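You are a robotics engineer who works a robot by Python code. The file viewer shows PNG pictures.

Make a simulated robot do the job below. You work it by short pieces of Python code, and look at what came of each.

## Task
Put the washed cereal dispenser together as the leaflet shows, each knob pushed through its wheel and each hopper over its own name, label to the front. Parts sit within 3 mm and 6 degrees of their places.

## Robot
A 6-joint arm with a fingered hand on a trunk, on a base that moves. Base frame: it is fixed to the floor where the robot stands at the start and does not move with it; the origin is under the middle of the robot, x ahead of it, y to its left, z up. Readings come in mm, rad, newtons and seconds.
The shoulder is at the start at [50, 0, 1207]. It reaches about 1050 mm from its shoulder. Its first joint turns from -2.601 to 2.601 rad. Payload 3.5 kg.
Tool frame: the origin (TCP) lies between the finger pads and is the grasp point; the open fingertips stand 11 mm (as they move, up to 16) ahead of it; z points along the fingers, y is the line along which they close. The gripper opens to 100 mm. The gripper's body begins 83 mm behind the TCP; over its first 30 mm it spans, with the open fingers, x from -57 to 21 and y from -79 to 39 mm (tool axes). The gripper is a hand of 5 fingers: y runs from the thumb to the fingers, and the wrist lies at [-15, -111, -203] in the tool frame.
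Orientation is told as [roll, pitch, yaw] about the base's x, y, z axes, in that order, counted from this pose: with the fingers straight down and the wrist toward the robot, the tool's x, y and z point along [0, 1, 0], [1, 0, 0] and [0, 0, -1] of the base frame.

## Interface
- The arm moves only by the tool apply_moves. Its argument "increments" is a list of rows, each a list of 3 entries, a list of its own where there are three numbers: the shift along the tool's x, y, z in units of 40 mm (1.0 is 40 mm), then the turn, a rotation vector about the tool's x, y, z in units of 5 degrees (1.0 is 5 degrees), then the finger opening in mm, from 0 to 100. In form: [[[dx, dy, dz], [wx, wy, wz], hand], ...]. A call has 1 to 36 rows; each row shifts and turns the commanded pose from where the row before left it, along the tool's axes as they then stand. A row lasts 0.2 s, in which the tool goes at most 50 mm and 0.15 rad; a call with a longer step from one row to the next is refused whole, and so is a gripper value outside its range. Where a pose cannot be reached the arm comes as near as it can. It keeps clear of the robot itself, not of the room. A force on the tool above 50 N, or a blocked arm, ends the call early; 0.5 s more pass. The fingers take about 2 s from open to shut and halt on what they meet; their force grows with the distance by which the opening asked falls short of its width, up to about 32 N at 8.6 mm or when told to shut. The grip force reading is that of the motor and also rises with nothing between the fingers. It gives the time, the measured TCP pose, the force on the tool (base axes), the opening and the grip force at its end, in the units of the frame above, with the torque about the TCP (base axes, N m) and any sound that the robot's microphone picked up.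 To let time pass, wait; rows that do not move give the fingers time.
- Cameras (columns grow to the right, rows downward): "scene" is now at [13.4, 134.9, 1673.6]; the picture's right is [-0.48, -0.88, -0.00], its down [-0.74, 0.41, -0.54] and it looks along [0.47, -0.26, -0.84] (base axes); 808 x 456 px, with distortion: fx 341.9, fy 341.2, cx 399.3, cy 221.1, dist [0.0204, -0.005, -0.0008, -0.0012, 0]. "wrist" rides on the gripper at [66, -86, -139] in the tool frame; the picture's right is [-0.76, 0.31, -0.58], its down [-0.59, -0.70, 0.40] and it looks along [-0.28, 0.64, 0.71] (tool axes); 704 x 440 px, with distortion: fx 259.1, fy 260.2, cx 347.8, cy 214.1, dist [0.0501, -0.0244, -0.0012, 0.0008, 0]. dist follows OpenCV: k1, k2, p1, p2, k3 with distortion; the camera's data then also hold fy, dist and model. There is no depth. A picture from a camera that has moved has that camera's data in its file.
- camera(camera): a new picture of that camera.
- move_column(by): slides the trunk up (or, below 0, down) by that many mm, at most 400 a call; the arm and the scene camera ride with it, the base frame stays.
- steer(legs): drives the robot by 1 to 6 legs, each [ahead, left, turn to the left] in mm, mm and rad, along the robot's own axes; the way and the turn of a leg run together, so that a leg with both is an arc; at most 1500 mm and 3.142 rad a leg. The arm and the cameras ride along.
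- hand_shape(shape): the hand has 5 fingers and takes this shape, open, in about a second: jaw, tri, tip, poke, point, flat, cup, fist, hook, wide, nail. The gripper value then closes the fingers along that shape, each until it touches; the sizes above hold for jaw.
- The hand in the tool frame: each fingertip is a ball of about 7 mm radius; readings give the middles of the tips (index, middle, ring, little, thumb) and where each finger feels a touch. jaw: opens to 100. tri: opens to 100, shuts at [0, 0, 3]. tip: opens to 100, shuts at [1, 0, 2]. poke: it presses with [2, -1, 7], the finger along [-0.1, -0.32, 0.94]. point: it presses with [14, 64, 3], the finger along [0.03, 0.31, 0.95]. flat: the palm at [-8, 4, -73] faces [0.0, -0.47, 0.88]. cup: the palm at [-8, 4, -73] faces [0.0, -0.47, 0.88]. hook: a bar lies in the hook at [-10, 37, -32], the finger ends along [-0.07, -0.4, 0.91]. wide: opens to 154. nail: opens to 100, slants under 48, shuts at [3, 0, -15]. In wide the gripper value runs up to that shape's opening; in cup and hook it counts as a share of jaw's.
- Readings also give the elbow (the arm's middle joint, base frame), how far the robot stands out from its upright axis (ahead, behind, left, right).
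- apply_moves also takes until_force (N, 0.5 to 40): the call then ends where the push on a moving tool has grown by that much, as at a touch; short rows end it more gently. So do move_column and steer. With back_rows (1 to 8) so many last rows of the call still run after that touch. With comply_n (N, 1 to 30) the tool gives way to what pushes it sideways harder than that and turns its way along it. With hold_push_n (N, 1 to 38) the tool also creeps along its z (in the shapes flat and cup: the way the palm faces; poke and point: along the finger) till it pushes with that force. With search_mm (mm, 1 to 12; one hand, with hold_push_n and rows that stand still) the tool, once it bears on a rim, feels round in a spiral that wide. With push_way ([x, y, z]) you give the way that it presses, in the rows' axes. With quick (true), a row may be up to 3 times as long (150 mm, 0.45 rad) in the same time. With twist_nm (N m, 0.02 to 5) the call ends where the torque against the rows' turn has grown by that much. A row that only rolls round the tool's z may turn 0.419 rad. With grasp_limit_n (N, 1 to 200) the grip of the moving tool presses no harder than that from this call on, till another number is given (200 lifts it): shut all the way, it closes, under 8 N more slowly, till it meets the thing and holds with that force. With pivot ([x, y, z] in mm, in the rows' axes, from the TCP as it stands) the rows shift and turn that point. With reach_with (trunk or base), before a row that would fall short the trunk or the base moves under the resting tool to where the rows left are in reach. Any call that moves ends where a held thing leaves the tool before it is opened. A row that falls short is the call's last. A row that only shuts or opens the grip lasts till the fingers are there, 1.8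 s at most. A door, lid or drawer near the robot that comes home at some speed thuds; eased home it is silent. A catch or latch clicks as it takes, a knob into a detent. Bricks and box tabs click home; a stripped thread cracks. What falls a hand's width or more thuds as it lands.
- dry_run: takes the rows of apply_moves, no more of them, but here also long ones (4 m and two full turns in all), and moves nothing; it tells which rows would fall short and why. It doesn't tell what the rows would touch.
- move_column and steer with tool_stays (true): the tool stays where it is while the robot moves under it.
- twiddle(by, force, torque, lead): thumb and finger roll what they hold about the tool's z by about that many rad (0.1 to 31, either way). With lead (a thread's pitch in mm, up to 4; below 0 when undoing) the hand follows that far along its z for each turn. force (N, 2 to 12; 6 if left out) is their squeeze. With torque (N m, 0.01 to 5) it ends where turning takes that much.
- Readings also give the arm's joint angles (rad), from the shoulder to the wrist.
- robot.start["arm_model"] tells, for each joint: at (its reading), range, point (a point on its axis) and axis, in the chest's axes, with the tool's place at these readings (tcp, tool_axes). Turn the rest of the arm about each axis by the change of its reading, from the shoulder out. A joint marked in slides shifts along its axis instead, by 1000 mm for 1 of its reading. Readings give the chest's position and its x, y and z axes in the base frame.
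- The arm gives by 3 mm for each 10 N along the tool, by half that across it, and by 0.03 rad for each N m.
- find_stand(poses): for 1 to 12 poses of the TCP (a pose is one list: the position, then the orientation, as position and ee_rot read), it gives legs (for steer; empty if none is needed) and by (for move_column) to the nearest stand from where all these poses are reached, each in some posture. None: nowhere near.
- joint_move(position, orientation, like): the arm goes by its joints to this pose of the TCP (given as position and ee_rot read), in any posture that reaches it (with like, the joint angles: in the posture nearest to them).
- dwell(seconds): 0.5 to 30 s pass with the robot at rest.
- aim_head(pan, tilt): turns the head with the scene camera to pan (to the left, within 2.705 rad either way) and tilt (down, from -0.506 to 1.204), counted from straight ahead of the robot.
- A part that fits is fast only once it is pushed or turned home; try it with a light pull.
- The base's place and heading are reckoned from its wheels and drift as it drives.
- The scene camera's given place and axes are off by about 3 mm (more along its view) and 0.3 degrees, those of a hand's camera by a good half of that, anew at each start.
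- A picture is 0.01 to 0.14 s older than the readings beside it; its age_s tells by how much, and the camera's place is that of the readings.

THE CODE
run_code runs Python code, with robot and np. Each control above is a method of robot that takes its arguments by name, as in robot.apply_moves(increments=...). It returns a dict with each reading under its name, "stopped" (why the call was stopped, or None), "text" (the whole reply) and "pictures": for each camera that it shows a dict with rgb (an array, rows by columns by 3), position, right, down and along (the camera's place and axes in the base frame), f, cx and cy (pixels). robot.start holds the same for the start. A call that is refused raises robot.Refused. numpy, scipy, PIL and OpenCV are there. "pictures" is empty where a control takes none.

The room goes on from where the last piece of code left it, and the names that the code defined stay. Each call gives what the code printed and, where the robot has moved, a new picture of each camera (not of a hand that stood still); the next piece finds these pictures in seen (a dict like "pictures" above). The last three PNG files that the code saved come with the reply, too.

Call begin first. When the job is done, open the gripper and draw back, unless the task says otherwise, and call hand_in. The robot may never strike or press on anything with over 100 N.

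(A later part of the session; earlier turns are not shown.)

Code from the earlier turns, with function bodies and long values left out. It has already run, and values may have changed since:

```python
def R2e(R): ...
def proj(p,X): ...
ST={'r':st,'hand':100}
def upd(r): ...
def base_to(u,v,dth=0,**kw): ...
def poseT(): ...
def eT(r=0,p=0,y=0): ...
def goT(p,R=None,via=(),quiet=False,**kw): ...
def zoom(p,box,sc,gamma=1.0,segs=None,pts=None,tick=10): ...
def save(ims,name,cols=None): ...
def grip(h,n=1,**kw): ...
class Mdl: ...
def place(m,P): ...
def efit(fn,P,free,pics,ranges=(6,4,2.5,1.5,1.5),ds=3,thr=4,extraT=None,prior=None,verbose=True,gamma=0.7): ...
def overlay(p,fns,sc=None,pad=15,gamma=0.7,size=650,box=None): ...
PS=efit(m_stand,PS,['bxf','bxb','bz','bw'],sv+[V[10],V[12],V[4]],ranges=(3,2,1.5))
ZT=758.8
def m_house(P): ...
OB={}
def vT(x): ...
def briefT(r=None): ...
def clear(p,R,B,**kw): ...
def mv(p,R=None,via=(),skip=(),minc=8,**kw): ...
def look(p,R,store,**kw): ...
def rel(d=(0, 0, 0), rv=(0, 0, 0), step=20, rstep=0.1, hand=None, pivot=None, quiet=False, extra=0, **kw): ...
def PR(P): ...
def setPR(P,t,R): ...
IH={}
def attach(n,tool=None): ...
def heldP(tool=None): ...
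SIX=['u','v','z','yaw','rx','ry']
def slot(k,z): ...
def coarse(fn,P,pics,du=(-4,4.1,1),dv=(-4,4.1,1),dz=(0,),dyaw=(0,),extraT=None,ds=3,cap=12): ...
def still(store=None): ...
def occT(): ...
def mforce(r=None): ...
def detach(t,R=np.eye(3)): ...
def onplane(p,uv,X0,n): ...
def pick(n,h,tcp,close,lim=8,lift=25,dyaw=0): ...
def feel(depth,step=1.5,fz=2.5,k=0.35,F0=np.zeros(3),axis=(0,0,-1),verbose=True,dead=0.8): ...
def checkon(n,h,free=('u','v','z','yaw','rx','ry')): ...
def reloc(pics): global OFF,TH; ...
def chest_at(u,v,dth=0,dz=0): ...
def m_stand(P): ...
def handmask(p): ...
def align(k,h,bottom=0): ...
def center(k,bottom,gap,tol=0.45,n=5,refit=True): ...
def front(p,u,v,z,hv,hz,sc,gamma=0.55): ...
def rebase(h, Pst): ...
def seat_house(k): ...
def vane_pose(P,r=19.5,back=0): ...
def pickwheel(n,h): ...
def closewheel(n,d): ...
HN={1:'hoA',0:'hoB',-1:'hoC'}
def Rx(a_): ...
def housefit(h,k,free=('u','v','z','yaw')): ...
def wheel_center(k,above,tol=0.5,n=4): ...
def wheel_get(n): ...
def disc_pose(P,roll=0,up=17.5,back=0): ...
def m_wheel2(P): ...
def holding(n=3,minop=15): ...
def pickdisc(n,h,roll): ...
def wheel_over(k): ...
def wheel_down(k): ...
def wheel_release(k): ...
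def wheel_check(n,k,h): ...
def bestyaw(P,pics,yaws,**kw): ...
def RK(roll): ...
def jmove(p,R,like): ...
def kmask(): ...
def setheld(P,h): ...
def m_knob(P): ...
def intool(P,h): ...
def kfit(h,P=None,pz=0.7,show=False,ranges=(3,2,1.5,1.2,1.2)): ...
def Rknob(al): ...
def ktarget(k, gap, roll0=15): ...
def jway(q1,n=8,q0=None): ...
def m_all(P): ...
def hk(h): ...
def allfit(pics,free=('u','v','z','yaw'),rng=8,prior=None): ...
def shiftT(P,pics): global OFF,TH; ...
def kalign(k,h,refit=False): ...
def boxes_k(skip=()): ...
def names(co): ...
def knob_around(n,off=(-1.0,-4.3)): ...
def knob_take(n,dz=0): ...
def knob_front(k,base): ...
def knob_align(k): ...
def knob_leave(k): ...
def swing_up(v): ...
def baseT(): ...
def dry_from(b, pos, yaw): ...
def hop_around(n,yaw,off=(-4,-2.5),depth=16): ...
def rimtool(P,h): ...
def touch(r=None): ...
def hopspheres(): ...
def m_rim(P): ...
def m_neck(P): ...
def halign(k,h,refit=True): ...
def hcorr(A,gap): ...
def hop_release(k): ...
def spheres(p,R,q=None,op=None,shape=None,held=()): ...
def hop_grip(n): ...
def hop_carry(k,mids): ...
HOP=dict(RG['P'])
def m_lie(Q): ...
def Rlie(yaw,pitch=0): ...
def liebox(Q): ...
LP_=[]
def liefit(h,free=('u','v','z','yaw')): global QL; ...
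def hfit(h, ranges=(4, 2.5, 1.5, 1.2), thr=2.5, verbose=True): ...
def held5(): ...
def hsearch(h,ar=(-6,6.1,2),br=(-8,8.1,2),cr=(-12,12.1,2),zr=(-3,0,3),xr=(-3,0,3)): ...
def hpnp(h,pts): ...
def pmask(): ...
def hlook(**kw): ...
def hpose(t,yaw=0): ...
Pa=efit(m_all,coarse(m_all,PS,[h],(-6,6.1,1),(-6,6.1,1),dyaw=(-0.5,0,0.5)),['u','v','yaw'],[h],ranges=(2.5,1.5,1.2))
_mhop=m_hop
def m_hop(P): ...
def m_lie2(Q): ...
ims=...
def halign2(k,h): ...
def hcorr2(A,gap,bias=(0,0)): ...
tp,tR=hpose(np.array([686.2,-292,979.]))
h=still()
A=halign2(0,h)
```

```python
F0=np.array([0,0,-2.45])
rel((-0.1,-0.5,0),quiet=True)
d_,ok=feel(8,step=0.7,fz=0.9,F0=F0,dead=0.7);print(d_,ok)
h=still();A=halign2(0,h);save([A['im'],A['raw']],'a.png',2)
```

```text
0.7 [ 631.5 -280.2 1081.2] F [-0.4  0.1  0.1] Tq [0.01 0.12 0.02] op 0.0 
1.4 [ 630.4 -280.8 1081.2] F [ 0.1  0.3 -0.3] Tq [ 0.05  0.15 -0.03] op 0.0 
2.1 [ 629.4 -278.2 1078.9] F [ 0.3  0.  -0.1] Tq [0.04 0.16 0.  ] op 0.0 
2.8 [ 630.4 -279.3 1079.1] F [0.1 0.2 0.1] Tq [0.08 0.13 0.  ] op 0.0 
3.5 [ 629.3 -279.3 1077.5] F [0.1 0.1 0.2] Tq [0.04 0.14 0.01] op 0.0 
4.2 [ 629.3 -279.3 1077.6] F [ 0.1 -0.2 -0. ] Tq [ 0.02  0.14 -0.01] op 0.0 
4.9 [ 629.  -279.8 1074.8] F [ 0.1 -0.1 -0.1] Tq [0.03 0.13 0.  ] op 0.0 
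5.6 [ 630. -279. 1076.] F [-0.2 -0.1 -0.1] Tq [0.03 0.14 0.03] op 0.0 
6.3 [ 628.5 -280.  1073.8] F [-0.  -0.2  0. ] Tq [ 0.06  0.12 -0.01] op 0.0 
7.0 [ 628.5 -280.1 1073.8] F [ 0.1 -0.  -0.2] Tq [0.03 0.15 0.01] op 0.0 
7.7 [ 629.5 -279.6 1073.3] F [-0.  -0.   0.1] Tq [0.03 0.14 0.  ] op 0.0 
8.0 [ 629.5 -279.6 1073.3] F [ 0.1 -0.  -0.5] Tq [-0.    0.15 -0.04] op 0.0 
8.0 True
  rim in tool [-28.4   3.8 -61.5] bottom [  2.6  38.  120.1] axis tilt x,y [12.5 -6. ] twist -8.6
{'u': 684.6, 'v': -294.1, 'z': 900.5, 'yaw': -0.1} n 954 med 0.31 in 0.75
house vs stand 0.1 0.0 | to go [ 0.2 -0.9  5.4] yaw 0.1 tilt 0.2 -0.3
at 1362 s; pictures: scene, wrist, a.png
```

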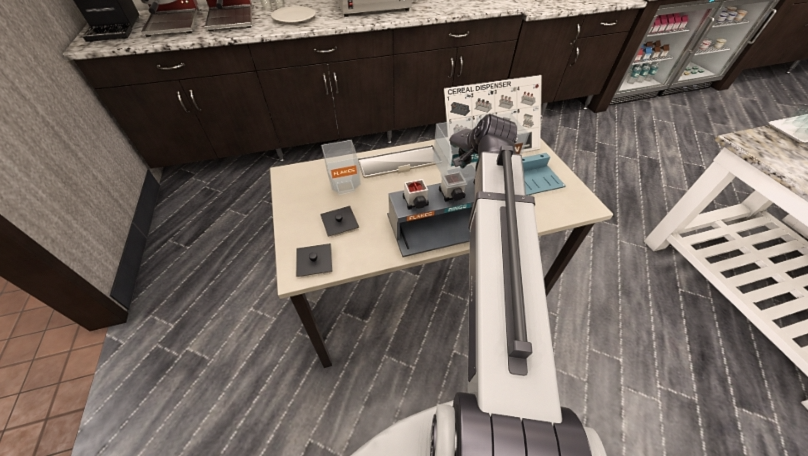

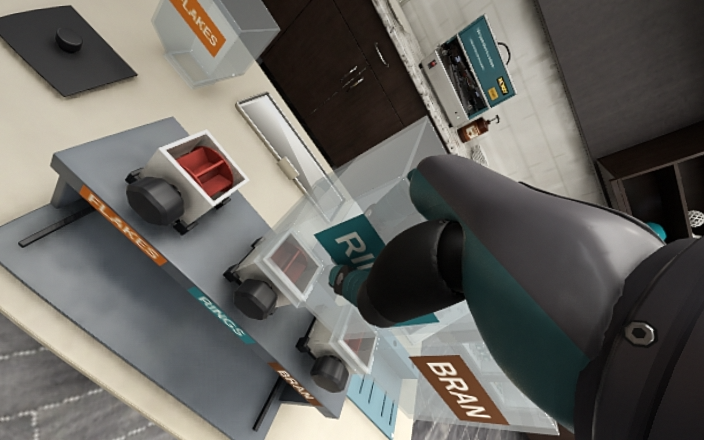

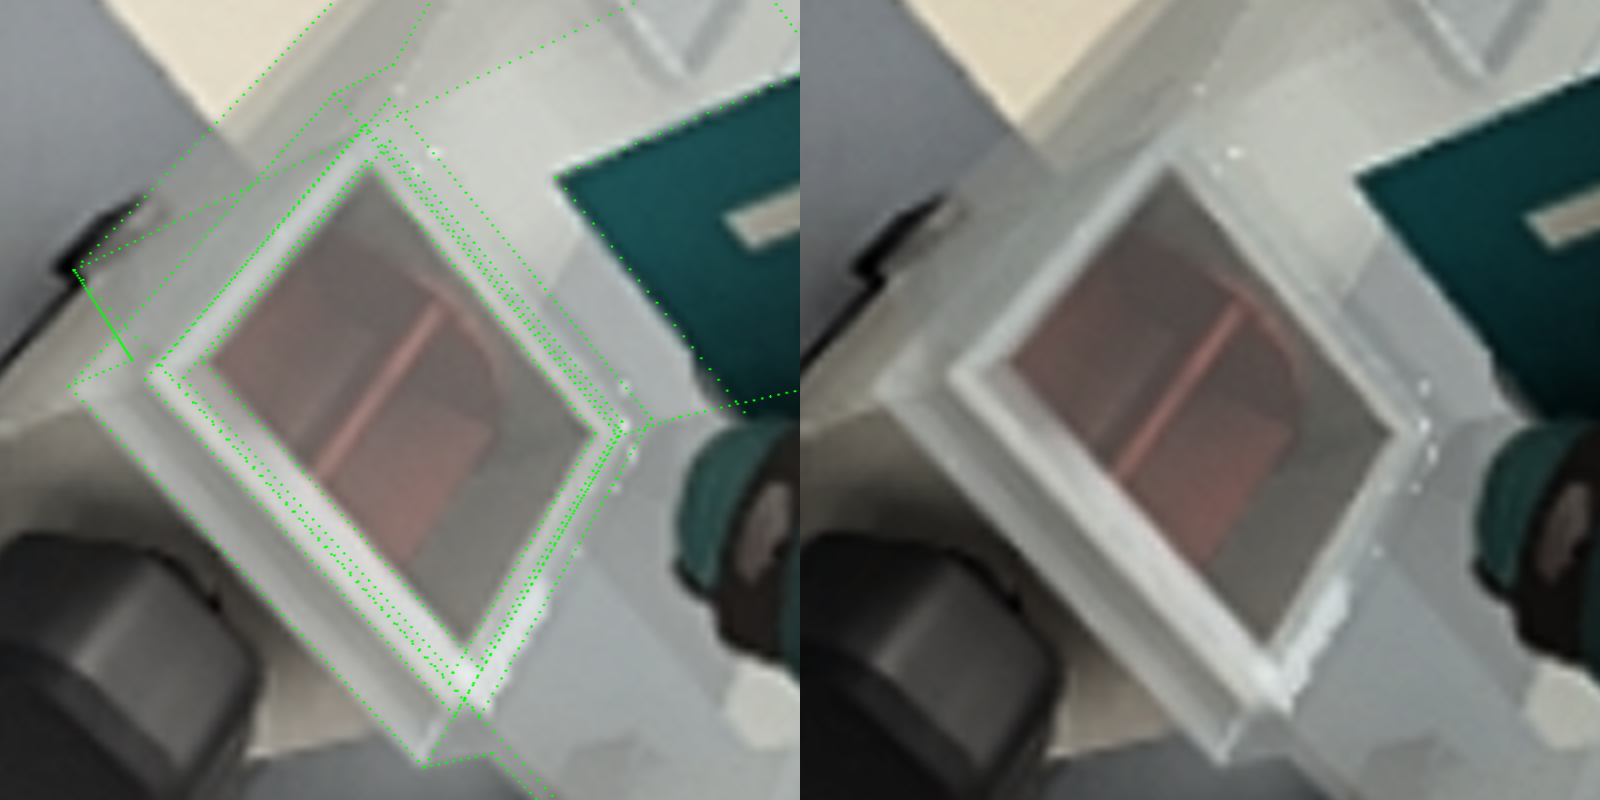

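```python
rel((0,-0.4,0),quiet=True)
d_,ok=feel(9,step=0.7,fz=1.8,F0=F0,dead=0.7);print(d_,ok)
h=still();A=halign2(0,h);briefT();save([A['im'],A['raw']],'a.png',2)
def hopwalls(P):
    u,v,z=P['u'],P['v'],P['z']+117
    return [('front',(u-53.5,v,z),0,(1.5,55,62.5)),('back',(u+53.5,v,z),0,(1.5,55,62.5)),('left',(u,v+53.5,z),0,(55,1.5,62.5)),('right',(u,v-53.5,z),0,(55,1.5,62.5))]
tp,tR=h['tool'];Bw=hopwalls(A['P'])
for dv,du in ((0,0),(-6,0),(-10,0)):
    print(dv,[[clear(tp+np.array([du,dv,dz]),tR,[b],op=26)[0] for b in Bw] for dz in (3,20,40,60)])
```

```text
0.7 [ 628.9 -277.5 1071.5] F [ 0.1 -0.3 -0.2] Tq [0.05 0.12 0.  ] op 0.0 
1.4 [ 628.9 -277.5 1071.5] F [ 0.   0.2 -0.4] Tq [0.03 0.14 0.  ] op 0.0 
2.1 [ 628.9 -279.7 1070.3] F [0.1 0.1 0.1] Tq [0.07 0.15 0.02] op 0.0 
2.8 [ 629.6 -278.9 1070.7] F [ 0.2  0.1 -0.3] Tq [ 0.06  0.14 -0.02] op 0.0 
3.5 [ 630.6 -278.5 1068.4] F [0.1 0.1 0.3] Tq [0.01 0.12 0.  ] op 0.0 
4.2 [ 630.  -278.4 1068.1] F [-0.3  0.3  1.3] Tq [ 0.    0.12 -0.01] op 0.0 
4.9 [ 629.  -278.9 1068.3] F [-0.8  0.1  3.2] Tq [-0.    0.11 -0.01] op 0.0 
4.9 False
  rim in tool [-28.3   3.3 -61.7] bottom [  3.1  38.8 119.5] axis tilt x,y [12.4 -5.6] twist -8.0
{'u': 683.1, 'v': -294.2, 'z': 899.6, 'yaw': -0.0} n 956 med 0.34 in 0.71
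house vs stand 0.1 0.2 | to go [ 0.1 -0.4  9.1] yaw -0.6 tilt 0.0 -0.7
T [ 629.  -278.9 1068.3] rpy [-12.6  -6.3  10. ] F [-0.6  0.5  1.2] Tq [-0.04  0.12  0.  ] op 0.0 gf 31.6 q [ 0.44  1.65  0.    0.09  0.3  -0.92 -0.74] 
    mean force: [-0.75, 0.47, 0.89]
    touch: [[7.0, 3.3, 0.8], [-11.6, 0.2, 4.6], [-26.5, -1.6, 0.2], [-41.6, -1.9, -13.0], [-1.0, -0.9, 3.1]]
0 [[1.9, 65.3, 0.2, 23.4], [9.2, 65.3, 8.1, 23.4], [9.2, 68.3, 13.1, 23.4], [9.4, 73.3, 18.0, 28.8]]
-6 [[1.9, 65.3, 5.6, 17.4], [9.2, 65.3, 13.5, 17.4], [9.2, 68.3, 18.7, 17.4], [9.4, 73.3, 23.8, 23.9]]
-10 [[1.9, 65.3, 9.4, 13.4], [9.2, 65.3, 17.2, 13.4], [9.2, 68.3, 22.2, 13.4], [9.4, 73.3, 27.8, 20.8]]
at 1371 s; pictures: scene, wrist, a.png
```

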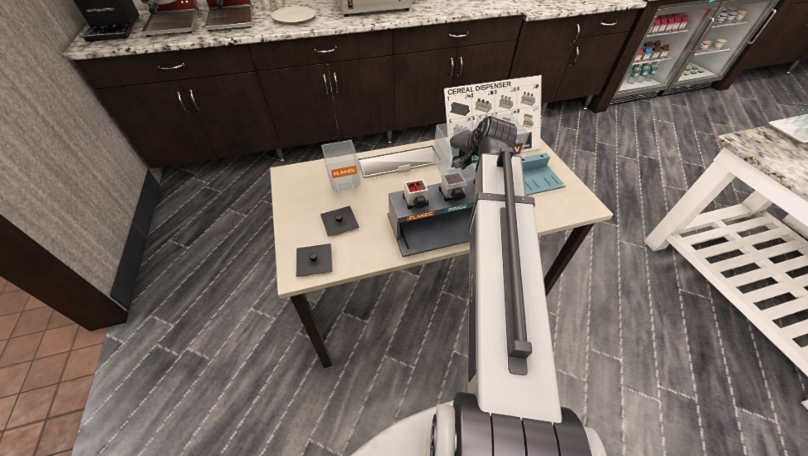

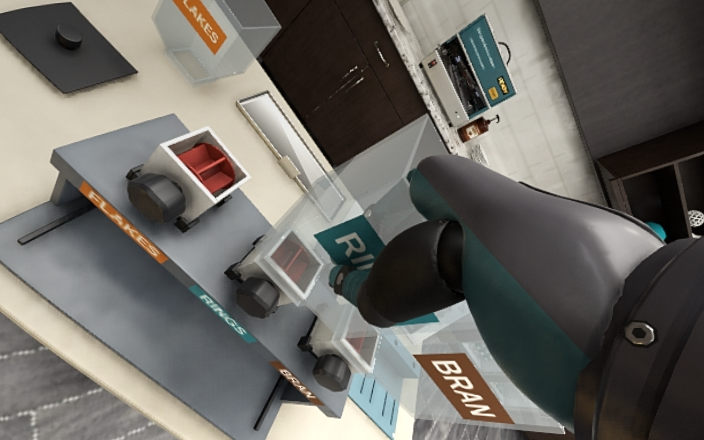

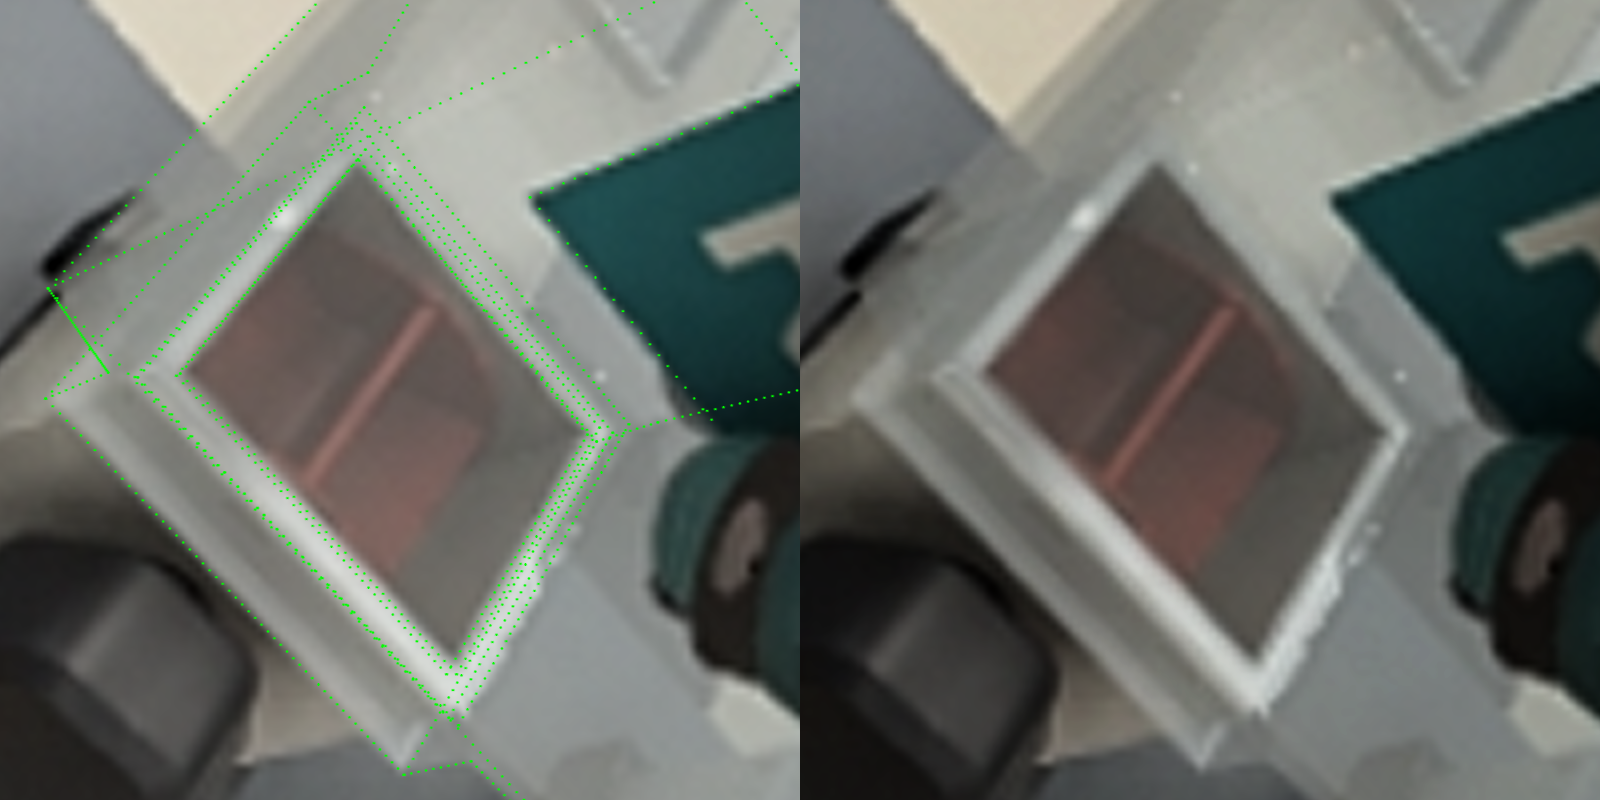

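```python
def hop_release2(k,dv):
    rel((0,0,0.4),quiet=True,extra=3);print('F',mforce().round(1))
    for op in (5,10,18,28): r=grip(op,3);print(op,r['opening'],touch(),mforce().round(1))
    ST['held']=();n=IH['n'];detach(np.array([686.2,slot(k,0)[1],953.7]));OB[n]=(m_hop,dict(HOP,u=686.2,v=slot(k,0)[1],z=953.7,yaw=0,rx=0,ry=0))
    for d in ((0,dv*0.5,4),(0,dv*0.5,10),(0,0,30),(0,0,55)):
        r=rel(d,step=6,until_force=1.5,quiet=True,extra=2);print(touch(),mforce().round(1),r['stopped'])
        if r['stopped']: raise RuntimeError('touch')
    return hop_check(n,k)
def hop_check(n,k,h=None):
    h=h or still();Pa=efit(m_all,coarse(m_all,PS,[h],(-5,5.1,1),(-5,5.1,1)),['u','v','z','yaw'],[h],ranges=(2.5,1.5,1.2))
    t,R=PR(Pa);P=setPR(OB[n][1],t+R@np.array([0,125*k,55]),R)
    P=efit(m_hop,P,SIX,[h],ranges=(3,2,1.5,1.2),thr=2);print(n,'vs slot',(R.T@(PR(P)[0]-t)-np.array([0,125*k,55])).round(1))
    save([overlay(h,m_hop(P),size=800)],'a.png',1);return h
h=hop_release2(0,-6)
```

```text
F [-0.2  0.6 -0.1]
5 4.4 no touch [0.3 0.1 0.7]
10 8.6 no touch [ 0.6 -0.2  0.2]
18 15.5 no touch [0.4 0.1 0.5]
28 25.7 no touch [ 0.3 -0.1  0.4]
no touch [-0.2 -0.4  0.2] None
no touch [ 0.1 -0.3  0.3] None
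no touch [ 0.1 -0.3  0.3] None
no touch [-0.1  0.2  0.1] None
{'u': 684.0, 'v': -292.7, 'z': 899.4, 'yaw': -0.0} n 1003 med 0.37 in 0.73
{'u': 684.0, 'v': -291.8, 'z': 955.1, 'yaw': 0.8, 'rx': -0.0, 'ry': -0.1} n 575 med 0.22 in 0.87
RINGS vs slot [-0.   1.   0.7]
at 1384 s; pictures: scene, wrist, a.png
```

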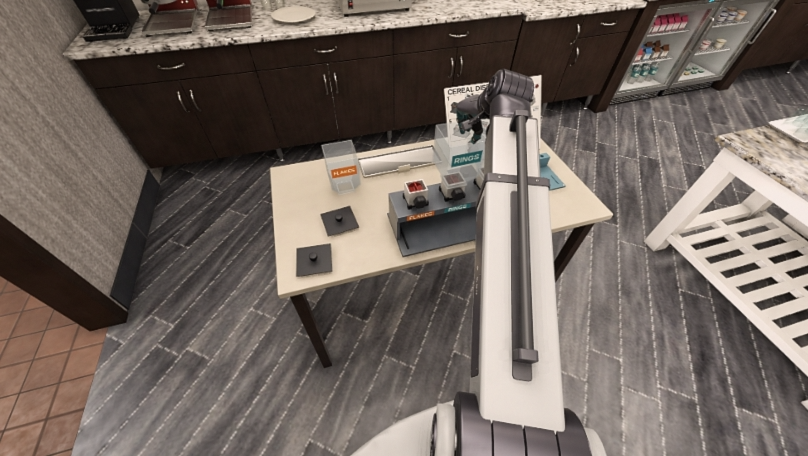

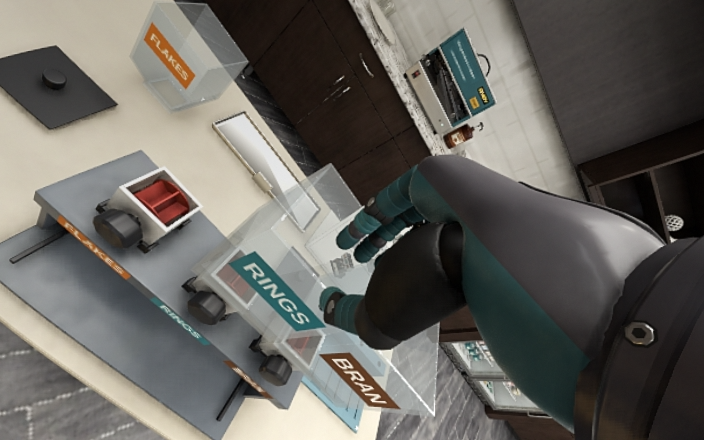

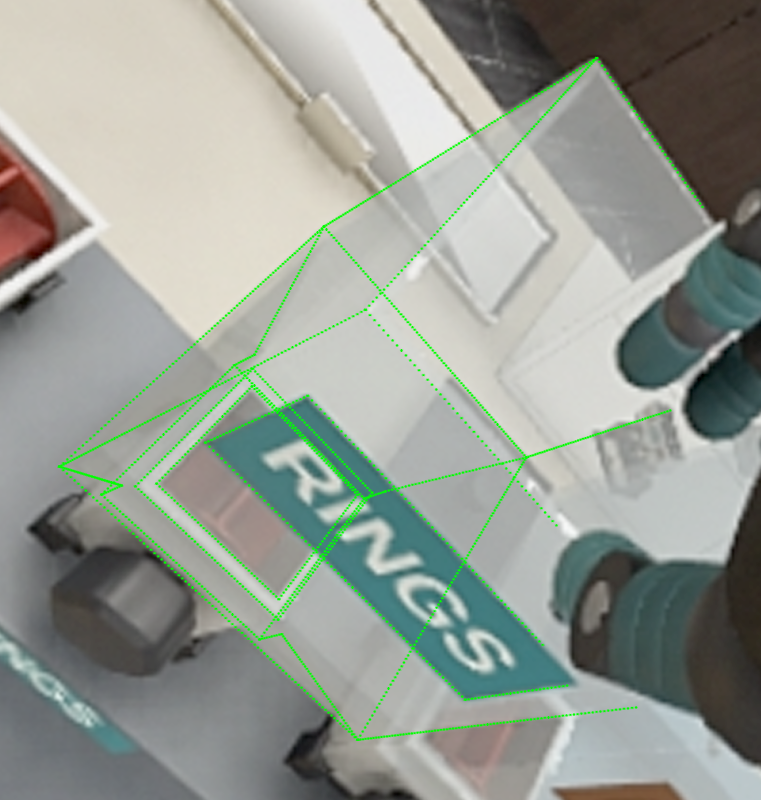

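```python
pA,RA=poseT();mv((700,-60,1190),eT(0,0,9),via=[(pA+np.array([0,0,20]),RA)],step=35);grip(32,2)
base_to(-30,5)
KP=[];h1=look((720,-110,1170),eT(0,0,9),KP,step=35);Pa=efit(m_all,coarse(m_all,PS,KP,(-10,10.1,1.2),(-10,10.1,1.2),dyaw=(-0.5,0,0.5)),['u','v','yaw'],KP,ranges=(2.5,1.5,1.2));shiftT(Pa,KP)
OB['FLAKES']=(m_hop,dict(HOP,u=959.7,v=27.2,z=758.8,yaw=1.4,rx=0,ry=0))
HP=[h1];h2=look((900,35,985),eT(0,0,9.4),HP,step=35,via=[((830,0,1100),eT(0,0,9))])
P=OB['FLAKES'][1];P=coarse(m_hop,P,HP,(-6,6.1,1),(-6,6.1,1),dyaw=(-1,0,1));P=efit(m_hop,P,['u','v','yaw'],HP,ranges=(2.5,1.5,1.2),thr=2);OB['FLAKES']=(m_hop,P)
Bw=hopwalls(dict(u=0,v=0,z=0))
for xo in (6,10,14):
    print(xo,[[clear(np.array([-53.8,xo,179.4-dp]),eT(0,0,8),[b],op=32)[0] for b in Bw] for dp in (30,55,70)])
save([overlay(p_,m_hop(P),size=700) for p_ in HP],'a.png',2)
```

```text
T [ 701.7  -60.1 1189.7] rpy [0.1 0.4 8.7] F [ 0.2 -0.5 -0.3] Tq [ 0.01  0.   -0.01] op 25.8 gf 0.1 q [ 0.1   1.86  0.    0.17  0.15 -1.24 -0.23] 
base [-36.27   2.76   0.  ] -0.3136652739416683 None
{'u': 684.3, 'v': -294.5, 'yaw': -0.1} n 651 med 0.31 in 0.8
{'u': 959.3, 'v': 27.9, 'yaw': 1.3} n 1234 med 0.24 in 0.83
6 [[13.1, 57.4, 26.7, 11.2], [13.1, 56.7, 25.1, 9.8], [2.3, 56.7, 21.2, 7.4]]
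10 [[13.1, 57.4, 22.7, 15.2], [13.1, 56.7, 21.3, 13.8], [2.3, 56.7, 17.2, 11.4]]
14 [[13.1, 57.4, 18.7, 19.2], [13.1, 56.7, 17.3, 17.8], [2.3, 56.7, 13.2, 14.8]]
at 1395 s; pictures: scene, wrist, a.png
```

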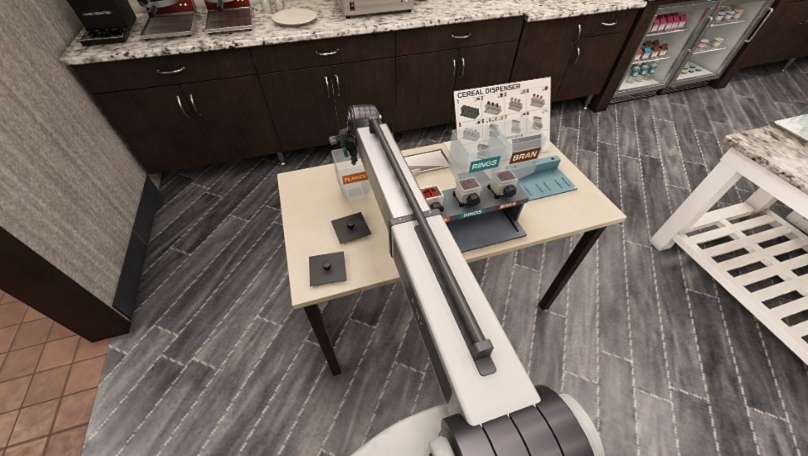

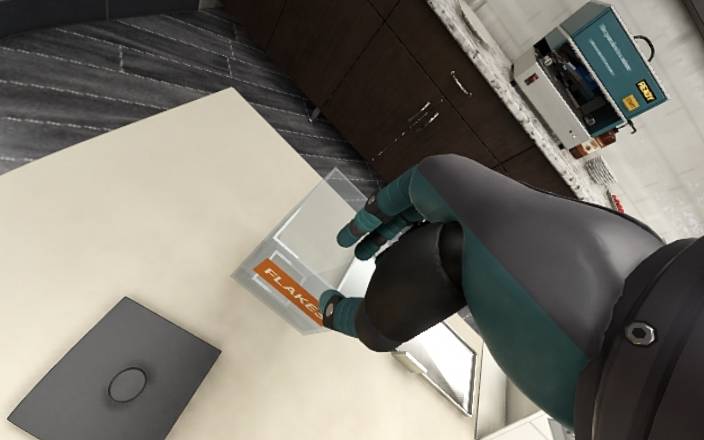

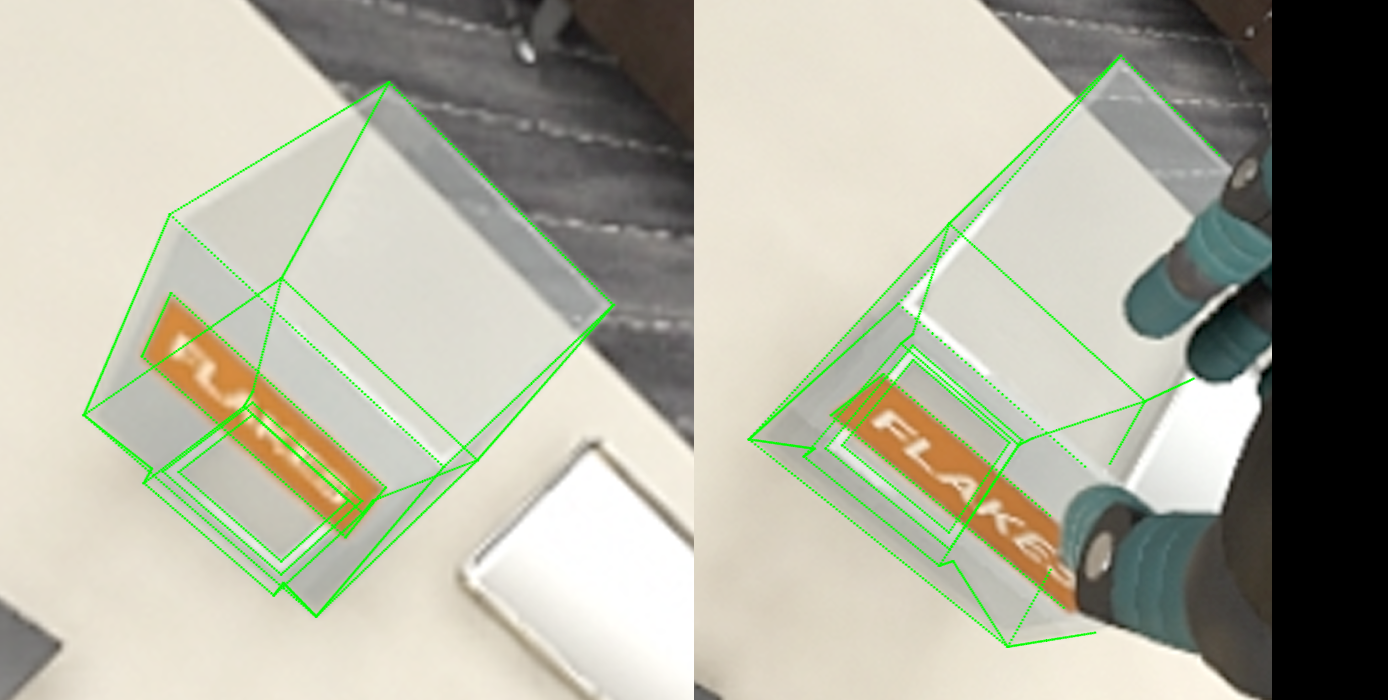

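```python
P=OB['FLAKES'][1];P=efit(m_hop,P,['u','v','yaw'],[h2],ranges=(2,1.5,1.2),thr=2);t,R=PR(P)
tcp=t+R@np.array([-54.3,8,179.4-55]);d=tcp-h2['tool'][0]
rel((d[0],d[1],0),(0,0,P['yaw']+8-np.degrees(R2e(h2['tool'][1])[2])),quiet=True)
r=rel((0,0,d[2]),step=8,until_force=1.5,extra=3);assert not r['stopped']
def wallpose(n):
    h=still();P=efit(m_hop,OB[n][1],['u','v','z','yaw'],[h],ranges=(2.5,1.5,1.2),thr=2,verbose=False);t,R=PR(P);tp,tR=h['tool'];w=tR.T@(t+R@np.array([-53.5,0,179.4])-tp);a_=tR.T@R[:,1]
    y0=w[1]-w[0]*a_[1]/a_[0];print('rim middle in tool',w.round(1),'wall y at x=0',round(y0,1),'F',mforce().round(1));return h,P,w,y0
h,P,w,y0=wallpose('FLAKES')
rel(h['tool'][1]@np.array([0,y0-0.7,0]),quiet=True)
for i in range(8):
    rel((0,0,-2.5),quiet=True,extra=3);h,P,w,y0=wallpose('FLAKES')
    if w[2]<-71.5 or np.linalg.norm(mforce())>0.8: break
OB['FLAKES']=(m_hop,P);save([overlay(h,m_hop(P),size=700)],'a.png',1)
```

```text
{'u': 959.4, 'v': 27.9, 'yaw': 1.4} n 530 med 0.22 in 0.86
T [903.2  34.3 883.6] rpy [-0.1 -0.1  9.7] F [ 0.1 -0.6 -0.4] Tq [-0.02 -0.02 -0.02] op 30.1 gf 0.0 q [ 0.    1.42  0.    0.31  0.15 -0.78 -0.25] 
    mean force: [-0.06, -0.21, 0.15]
rim middle in tool [ -8.1   0.8 -55.7] wall y at x=0 2.0 F [-0.2 -0.3  0.5]
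rim middle in tool [ -7.5  -0.7 -58. ] wall y at x=0 0.4 F [-0.  -0.   0.2]
rim middle in tool [ -8.2  -0.2 -61.4] wall y at x=0 1.0 F [-0.3  0.3 -0.1]
rim middle in tool [ -7.6  -1.1 -63.4] wall y at x=0 -0.0 F [ 0.4  0.3 -0.2]
rim middle in tool [ -7.9  -0.7 -66.1] wall y at x=0 0.5 F [ 0.1  0.2 -0. ]
rim middle in tool [ -7.7  -0.9 -68.3] wall y at x=0 0.3 F [-0.2  0.  -0.2]
rim middle in tool [ -8.2  -1.2 -70.5] wall y at x=0 0.0 F [-0.2  0.1 -0.4]
rim middle in tool [ -8.7   0.1 -73. ] wall y at x=0 1.4 F [ 0.1 -0.1  0.2]
at 1411 s; pictures: scene, wrist, a.png
```

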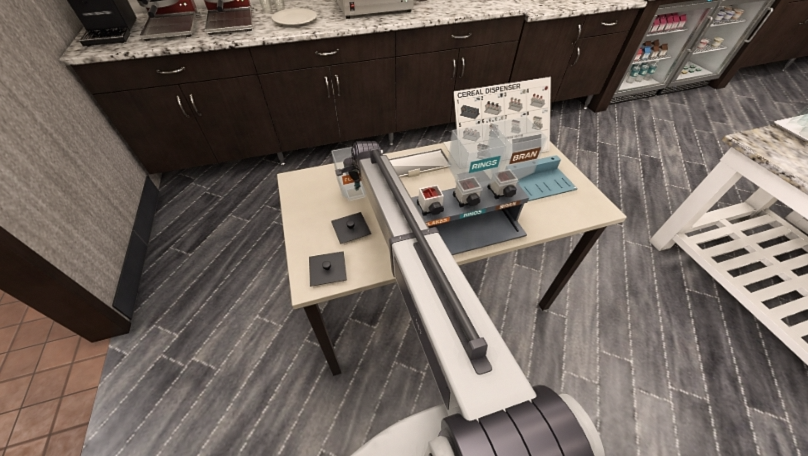

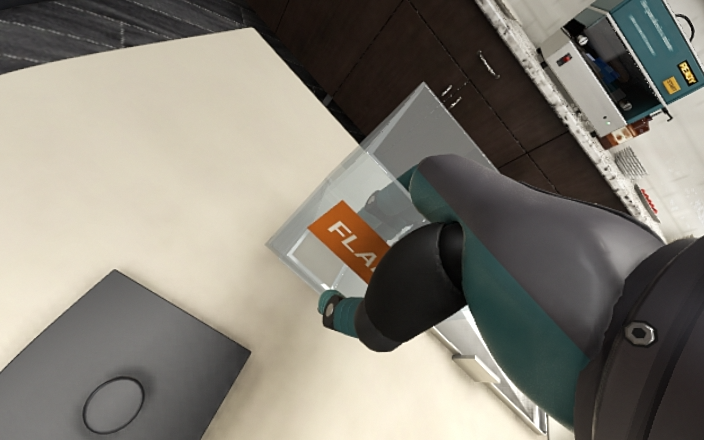

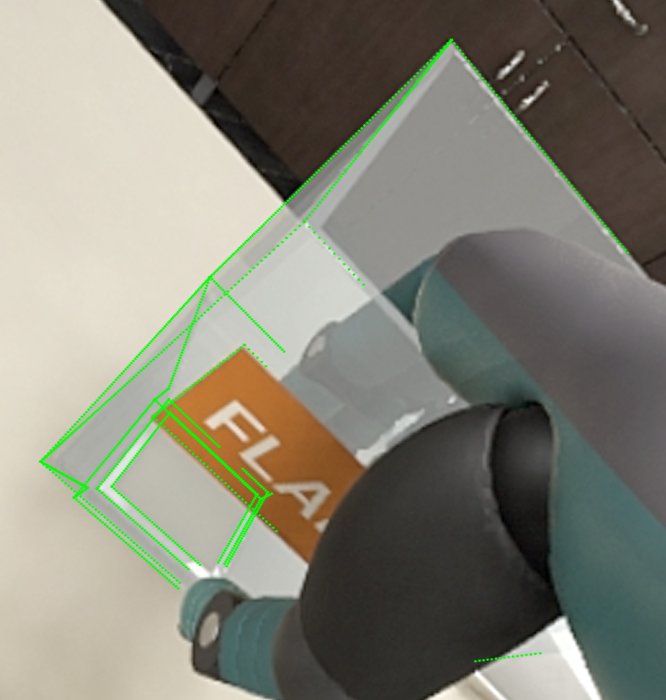

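```python
for op in (14,7): r=grip(op,3);print(r['opening'],touch())
r=grip(0,4);briefT()
h=still();h['mask']=pmask();attach('FLAKES',h['tool']);IH['f']=m_hop;M_=hfit(h)
for i in range(4):
    r=rel((0,0,4),step=2,extra=3,quiet=True);held5();print(mforce().round(1),end='');h,M_=hlook()
save([overlay(h,M_,size=800)],'a.png',1)
```

```text
15.8 no touch
7.9 no touch
T [904.1  35.2 866.1] rpy [-0.1 -0.1  9.8] F [-0.   1.  -0.3] Tq [ 0.03 -0.04  0.05] op 0.0 gf 32.0 q [ 0.    1.39  0.    0.31  0.15 -0.76 -0.25] 
    mean force: [0.05, 0.2, 0.17]
    touch: [[6.1, 4.6, 1.9], [-7.5, -0.1, 4.0], [-25.8, -4.5, -0.6], -, [1.5, -0.4, 1.9]]
{'x': 1.3, 'y': 0.0, 'zz': -1.0, 'a': 0.5, 'b': 0.3, 'c': 4.2} n 367 med 0.33 in 0.72
  rim in tool [ -7.7  -0.4 -74.2] bottom [-18.3  50.4 105.8] axis tilt x,y [ 0.4 -0.6] twist -12.4
[ 0.1  0.4 -2.5]  rim in tool [ -8.5   3.  -73.1] bottom [-18.4  50.  108. ] axis tilt x,y [ 0.6 -1.8] twist -12.5
[ 0.1 -0.3 -2.7]  rim in tool [ -8.4   3.1 -73. ] bottom [-18.6  49.9 108.1] axis tilt x,y [ 0.5 -1.9] twist -12.4
[-0.  -0.2 -2.4]  rim in tool [ -9.1   3.3 -71.8] bottom [-17.6  50.9 109.2] axis tilt x,y [ 1.1 -1.6] twist -12.6
[ 0.4 -0.  -2.5]  rim in tool [ -8.9   3.5 -72.2] bottom [-18.7  50.1 109. ] axis tilt x,y [ 0.6 -2. ] twist -12.4
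at 1421 s; pictures: scene, wrist, a.png
```

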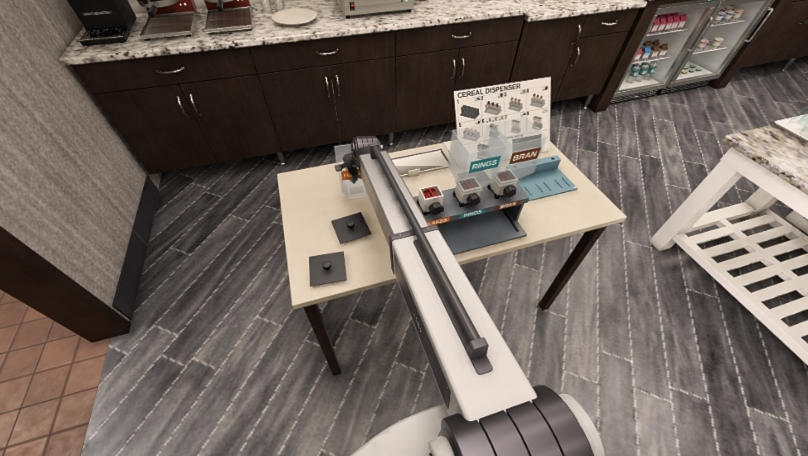

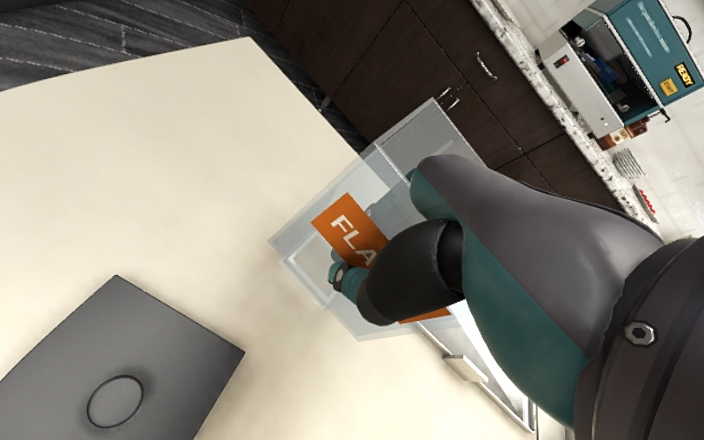

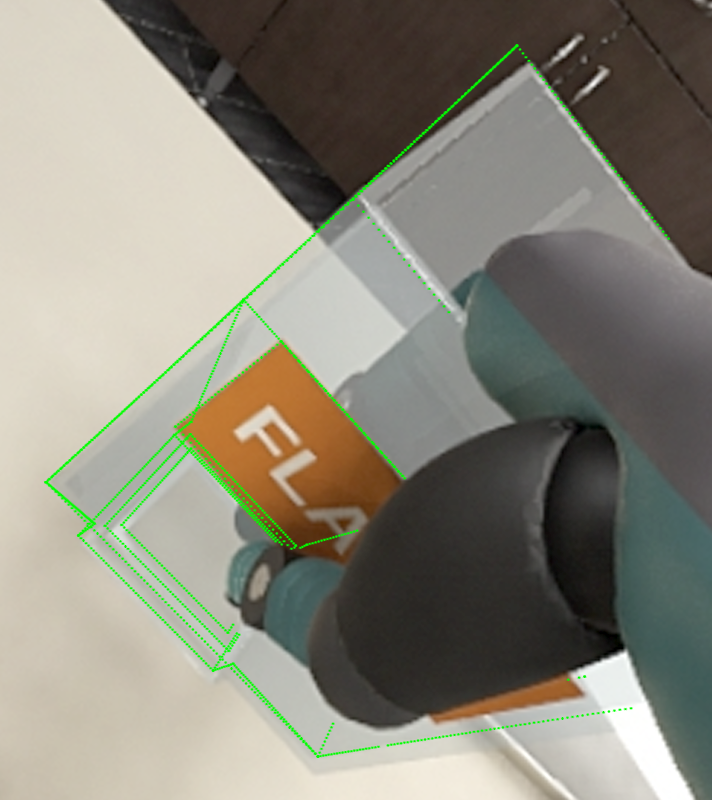

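```python
print(touch());save([zoom(h,(255,85,485,350),4.5,0.9)],'a.png',1)
```

```text
touch: [[6.5, 4.3, 1.8], [-9.5, 0.1, 2.9], [-26.2, -4.0, -0.7], -, [0.4, -0.1, 1.5]]
at 1421 s; pictures: a.png
```

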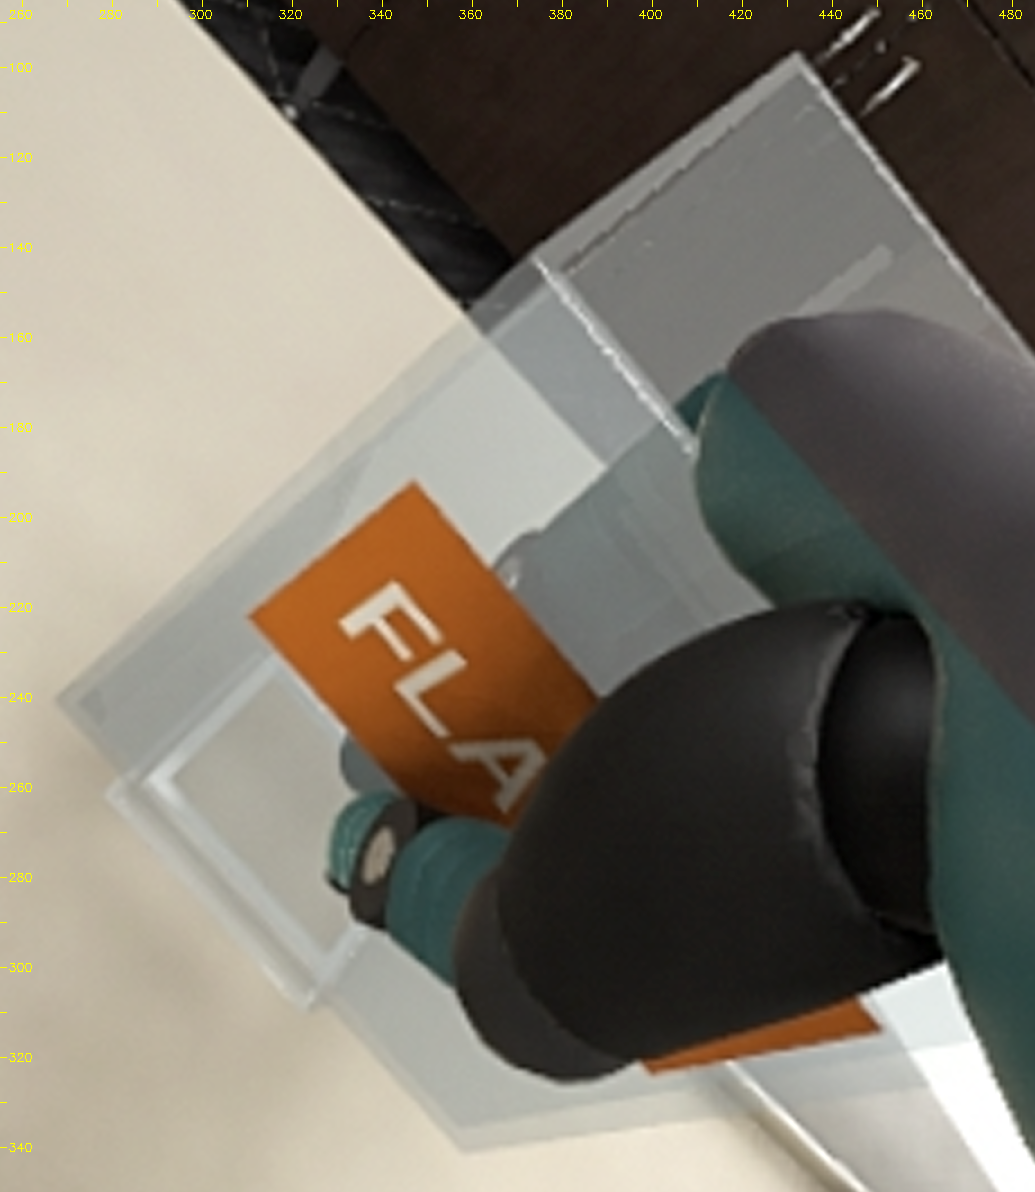

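```python
px=lambda x,y:(255+x/4.5,85+y/4.5)
hpnp(h,[((-55,55,179.4),px(533,250)),((55,55,179.4),px(798,52)),((-55.3,44.8,149.4),px(414,479)),((-55.3,44.8,110.1),px(247,616)),((-55.3,-44.8,149.4),px(884,1030)),((-55.3,-44.8,110.1),px(650,1078)),((-55,-55,53.9),px(464,1152)),((-55,55,53.9),px(53,701)),((-30.2,-34,0),px(309,1012)),((-30.2,34,0),px(105,795))])
M_=hfit(h,ranges=(2,1.5,1.2));im1=overlay(h,M_,size=750)
b0=PR(heldP())[0];tp,tR=hpose(np.array([b0[0],b0[1],ZT+18]));goT(tp,tR,step=5,rstep=0.03,quiet=True);held5();upd(robot.dwell(seconds=1));h,M_=hlook()
for d in ((-30,0,0),(30,0,0),(0,0,15),(0,0,-15)):
    rel(d,step=15,quiet=True);held5()
upd(robot.dwell(seconds=1));h,M_=hlook();print(touch())
save([im1,overlay(h,M_,size=750)],'a.png',2)
```

```text
res [-1.2  0.7  0.5 -0.4  0.2  0.1  1.  -0.4  0.  -0.   0.6 -1.2 -0.2  0.7 -0.1 -0.1 -0.8  0.8 -0.3 -0.3]
{'x': 0.3, 'y': -0.4, 'zz': 0.0, 'a': 0.1, 'b': 0.1, 'c': -0.2} n 472 med 0.18 in 0.81
  rim in tool [ -7.9   1.1 -73.4] bottom [-21.5  45.7 108. ] axis tilt x,y [ 0.3 -2.4] twist -15.3
  rim in tool [ -8.    1.3 -73.4] bottom [-21.5  45.4 108.2] axis tilt x,y [-0.  -2.6] twist -14.4
  rim in tool [ -8.6   1.9 -73.4] bottom [-19.4  45.  108.6] axis tilt x,y [ 0.4 -3. ] twist -12.8
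touch: [[6.6, 4.4, 1.6], [-10.7, 0.3, 3.7], [-26.4, -2.0, 0.0], -, [-0.8, 0.3, 2.4]]
at 1427 s; pictures: scene, wrist, a.png
```

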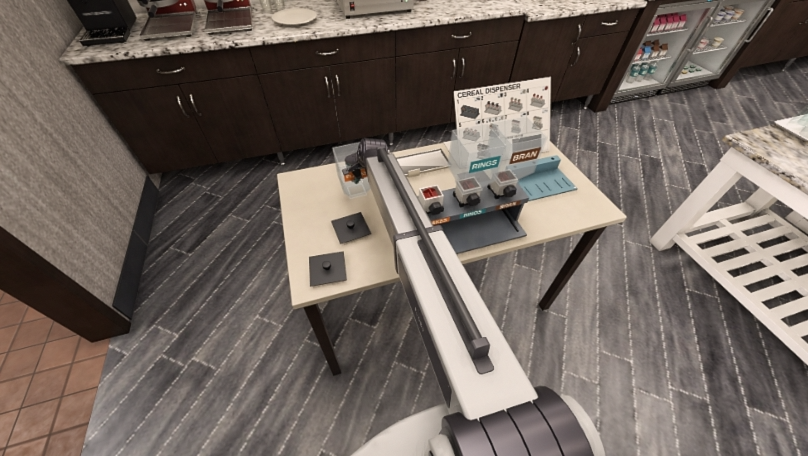

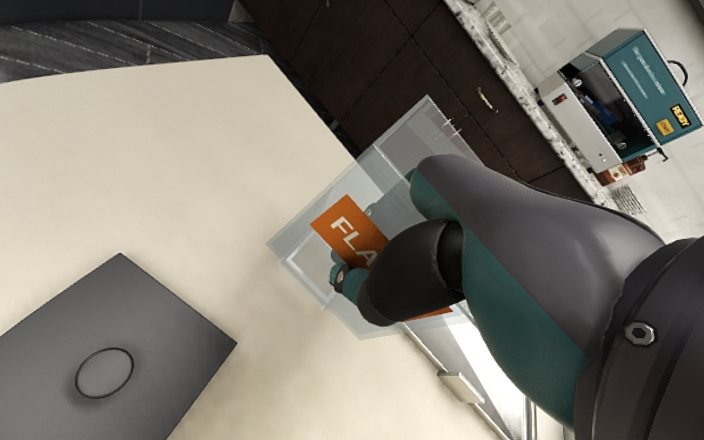

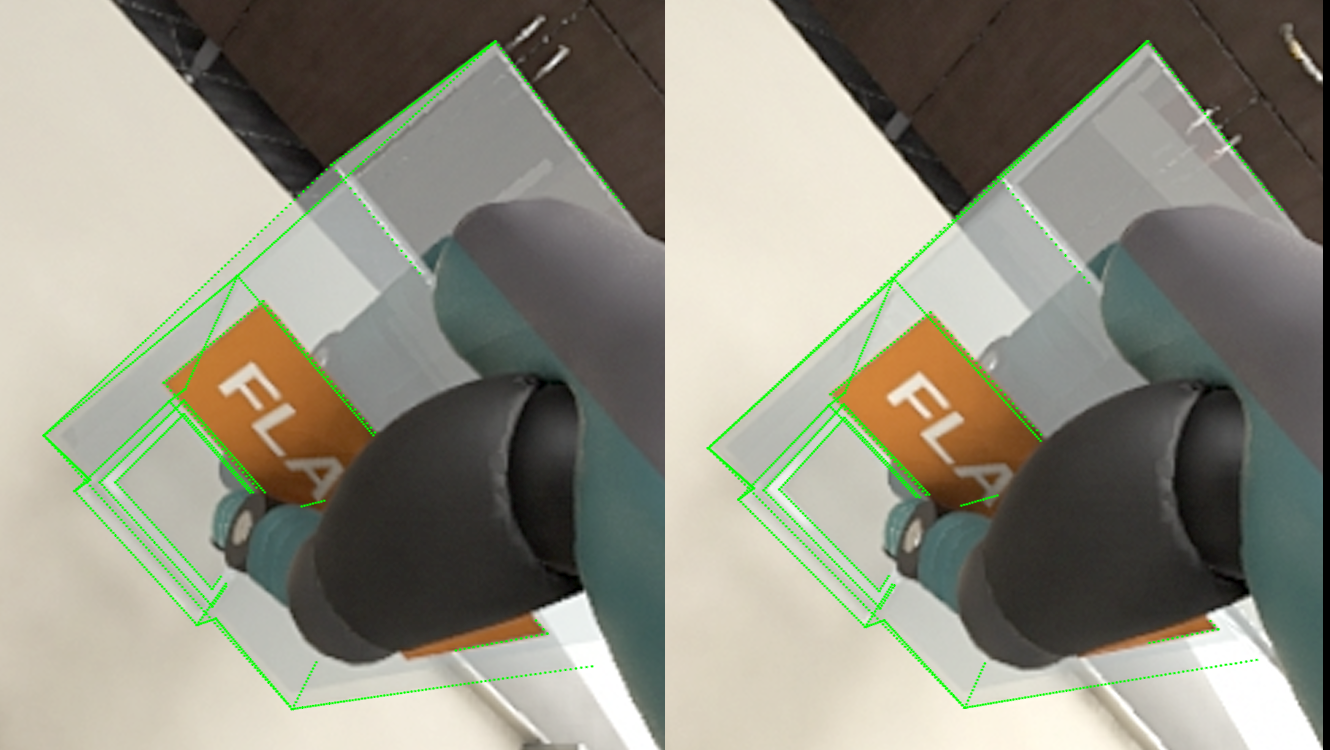

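```python
import inspect
briefT();print(touch(),mforce().round(2));print(poseT())
h=still();h['mask']=pmask();M_=hfit(h,ranges=(4,2.5,1.5,1.2),verbose=False)
save([overlay(h,M_,size=1000)],'a.png',1)
```

```text
T [897.6  27.3 882.8] rpy [-0.3 -2.6 15.2] F [-0.1 -0.  -2.2] Tq [-0.02  0.14  0.  ] op 0.0 gf 32.4 q [ 0.03  1.41  0.    0.3   0.26 -0.75 -0.43] 
    mean force: [0.37, 0.02, -2.37]
    touch: [[6.6, 4.4, 1.6], [-10.7, 0.3, 3.7], [-26.4, -2.0, 0.0], -, [-0.8, 0.3, 2.4]]
touch: [[6.6, 4.4, 1.6], [-10.7, 0.3, 3.7], [-26.4, -2.0, 0.0], -, [-0.8, 0.3, 2.4]] [ 0.36  0.1  -2.37]
(array([897.59,  27.33, 882.8 ]), array([[-0.26,  0.96,  0.05],
       [ 0.96,  0.26,  0.01],
       [-0.01,  0.05, -1.  ]]))
  rim in tool [ -8.6   1.9 -73.4] bottom [-19.4  45.  108.6] axis tilt x,y [ 0.4 -3. ] twist -12.8
at 1427 s; pictures: scene, wrist, a.png
```

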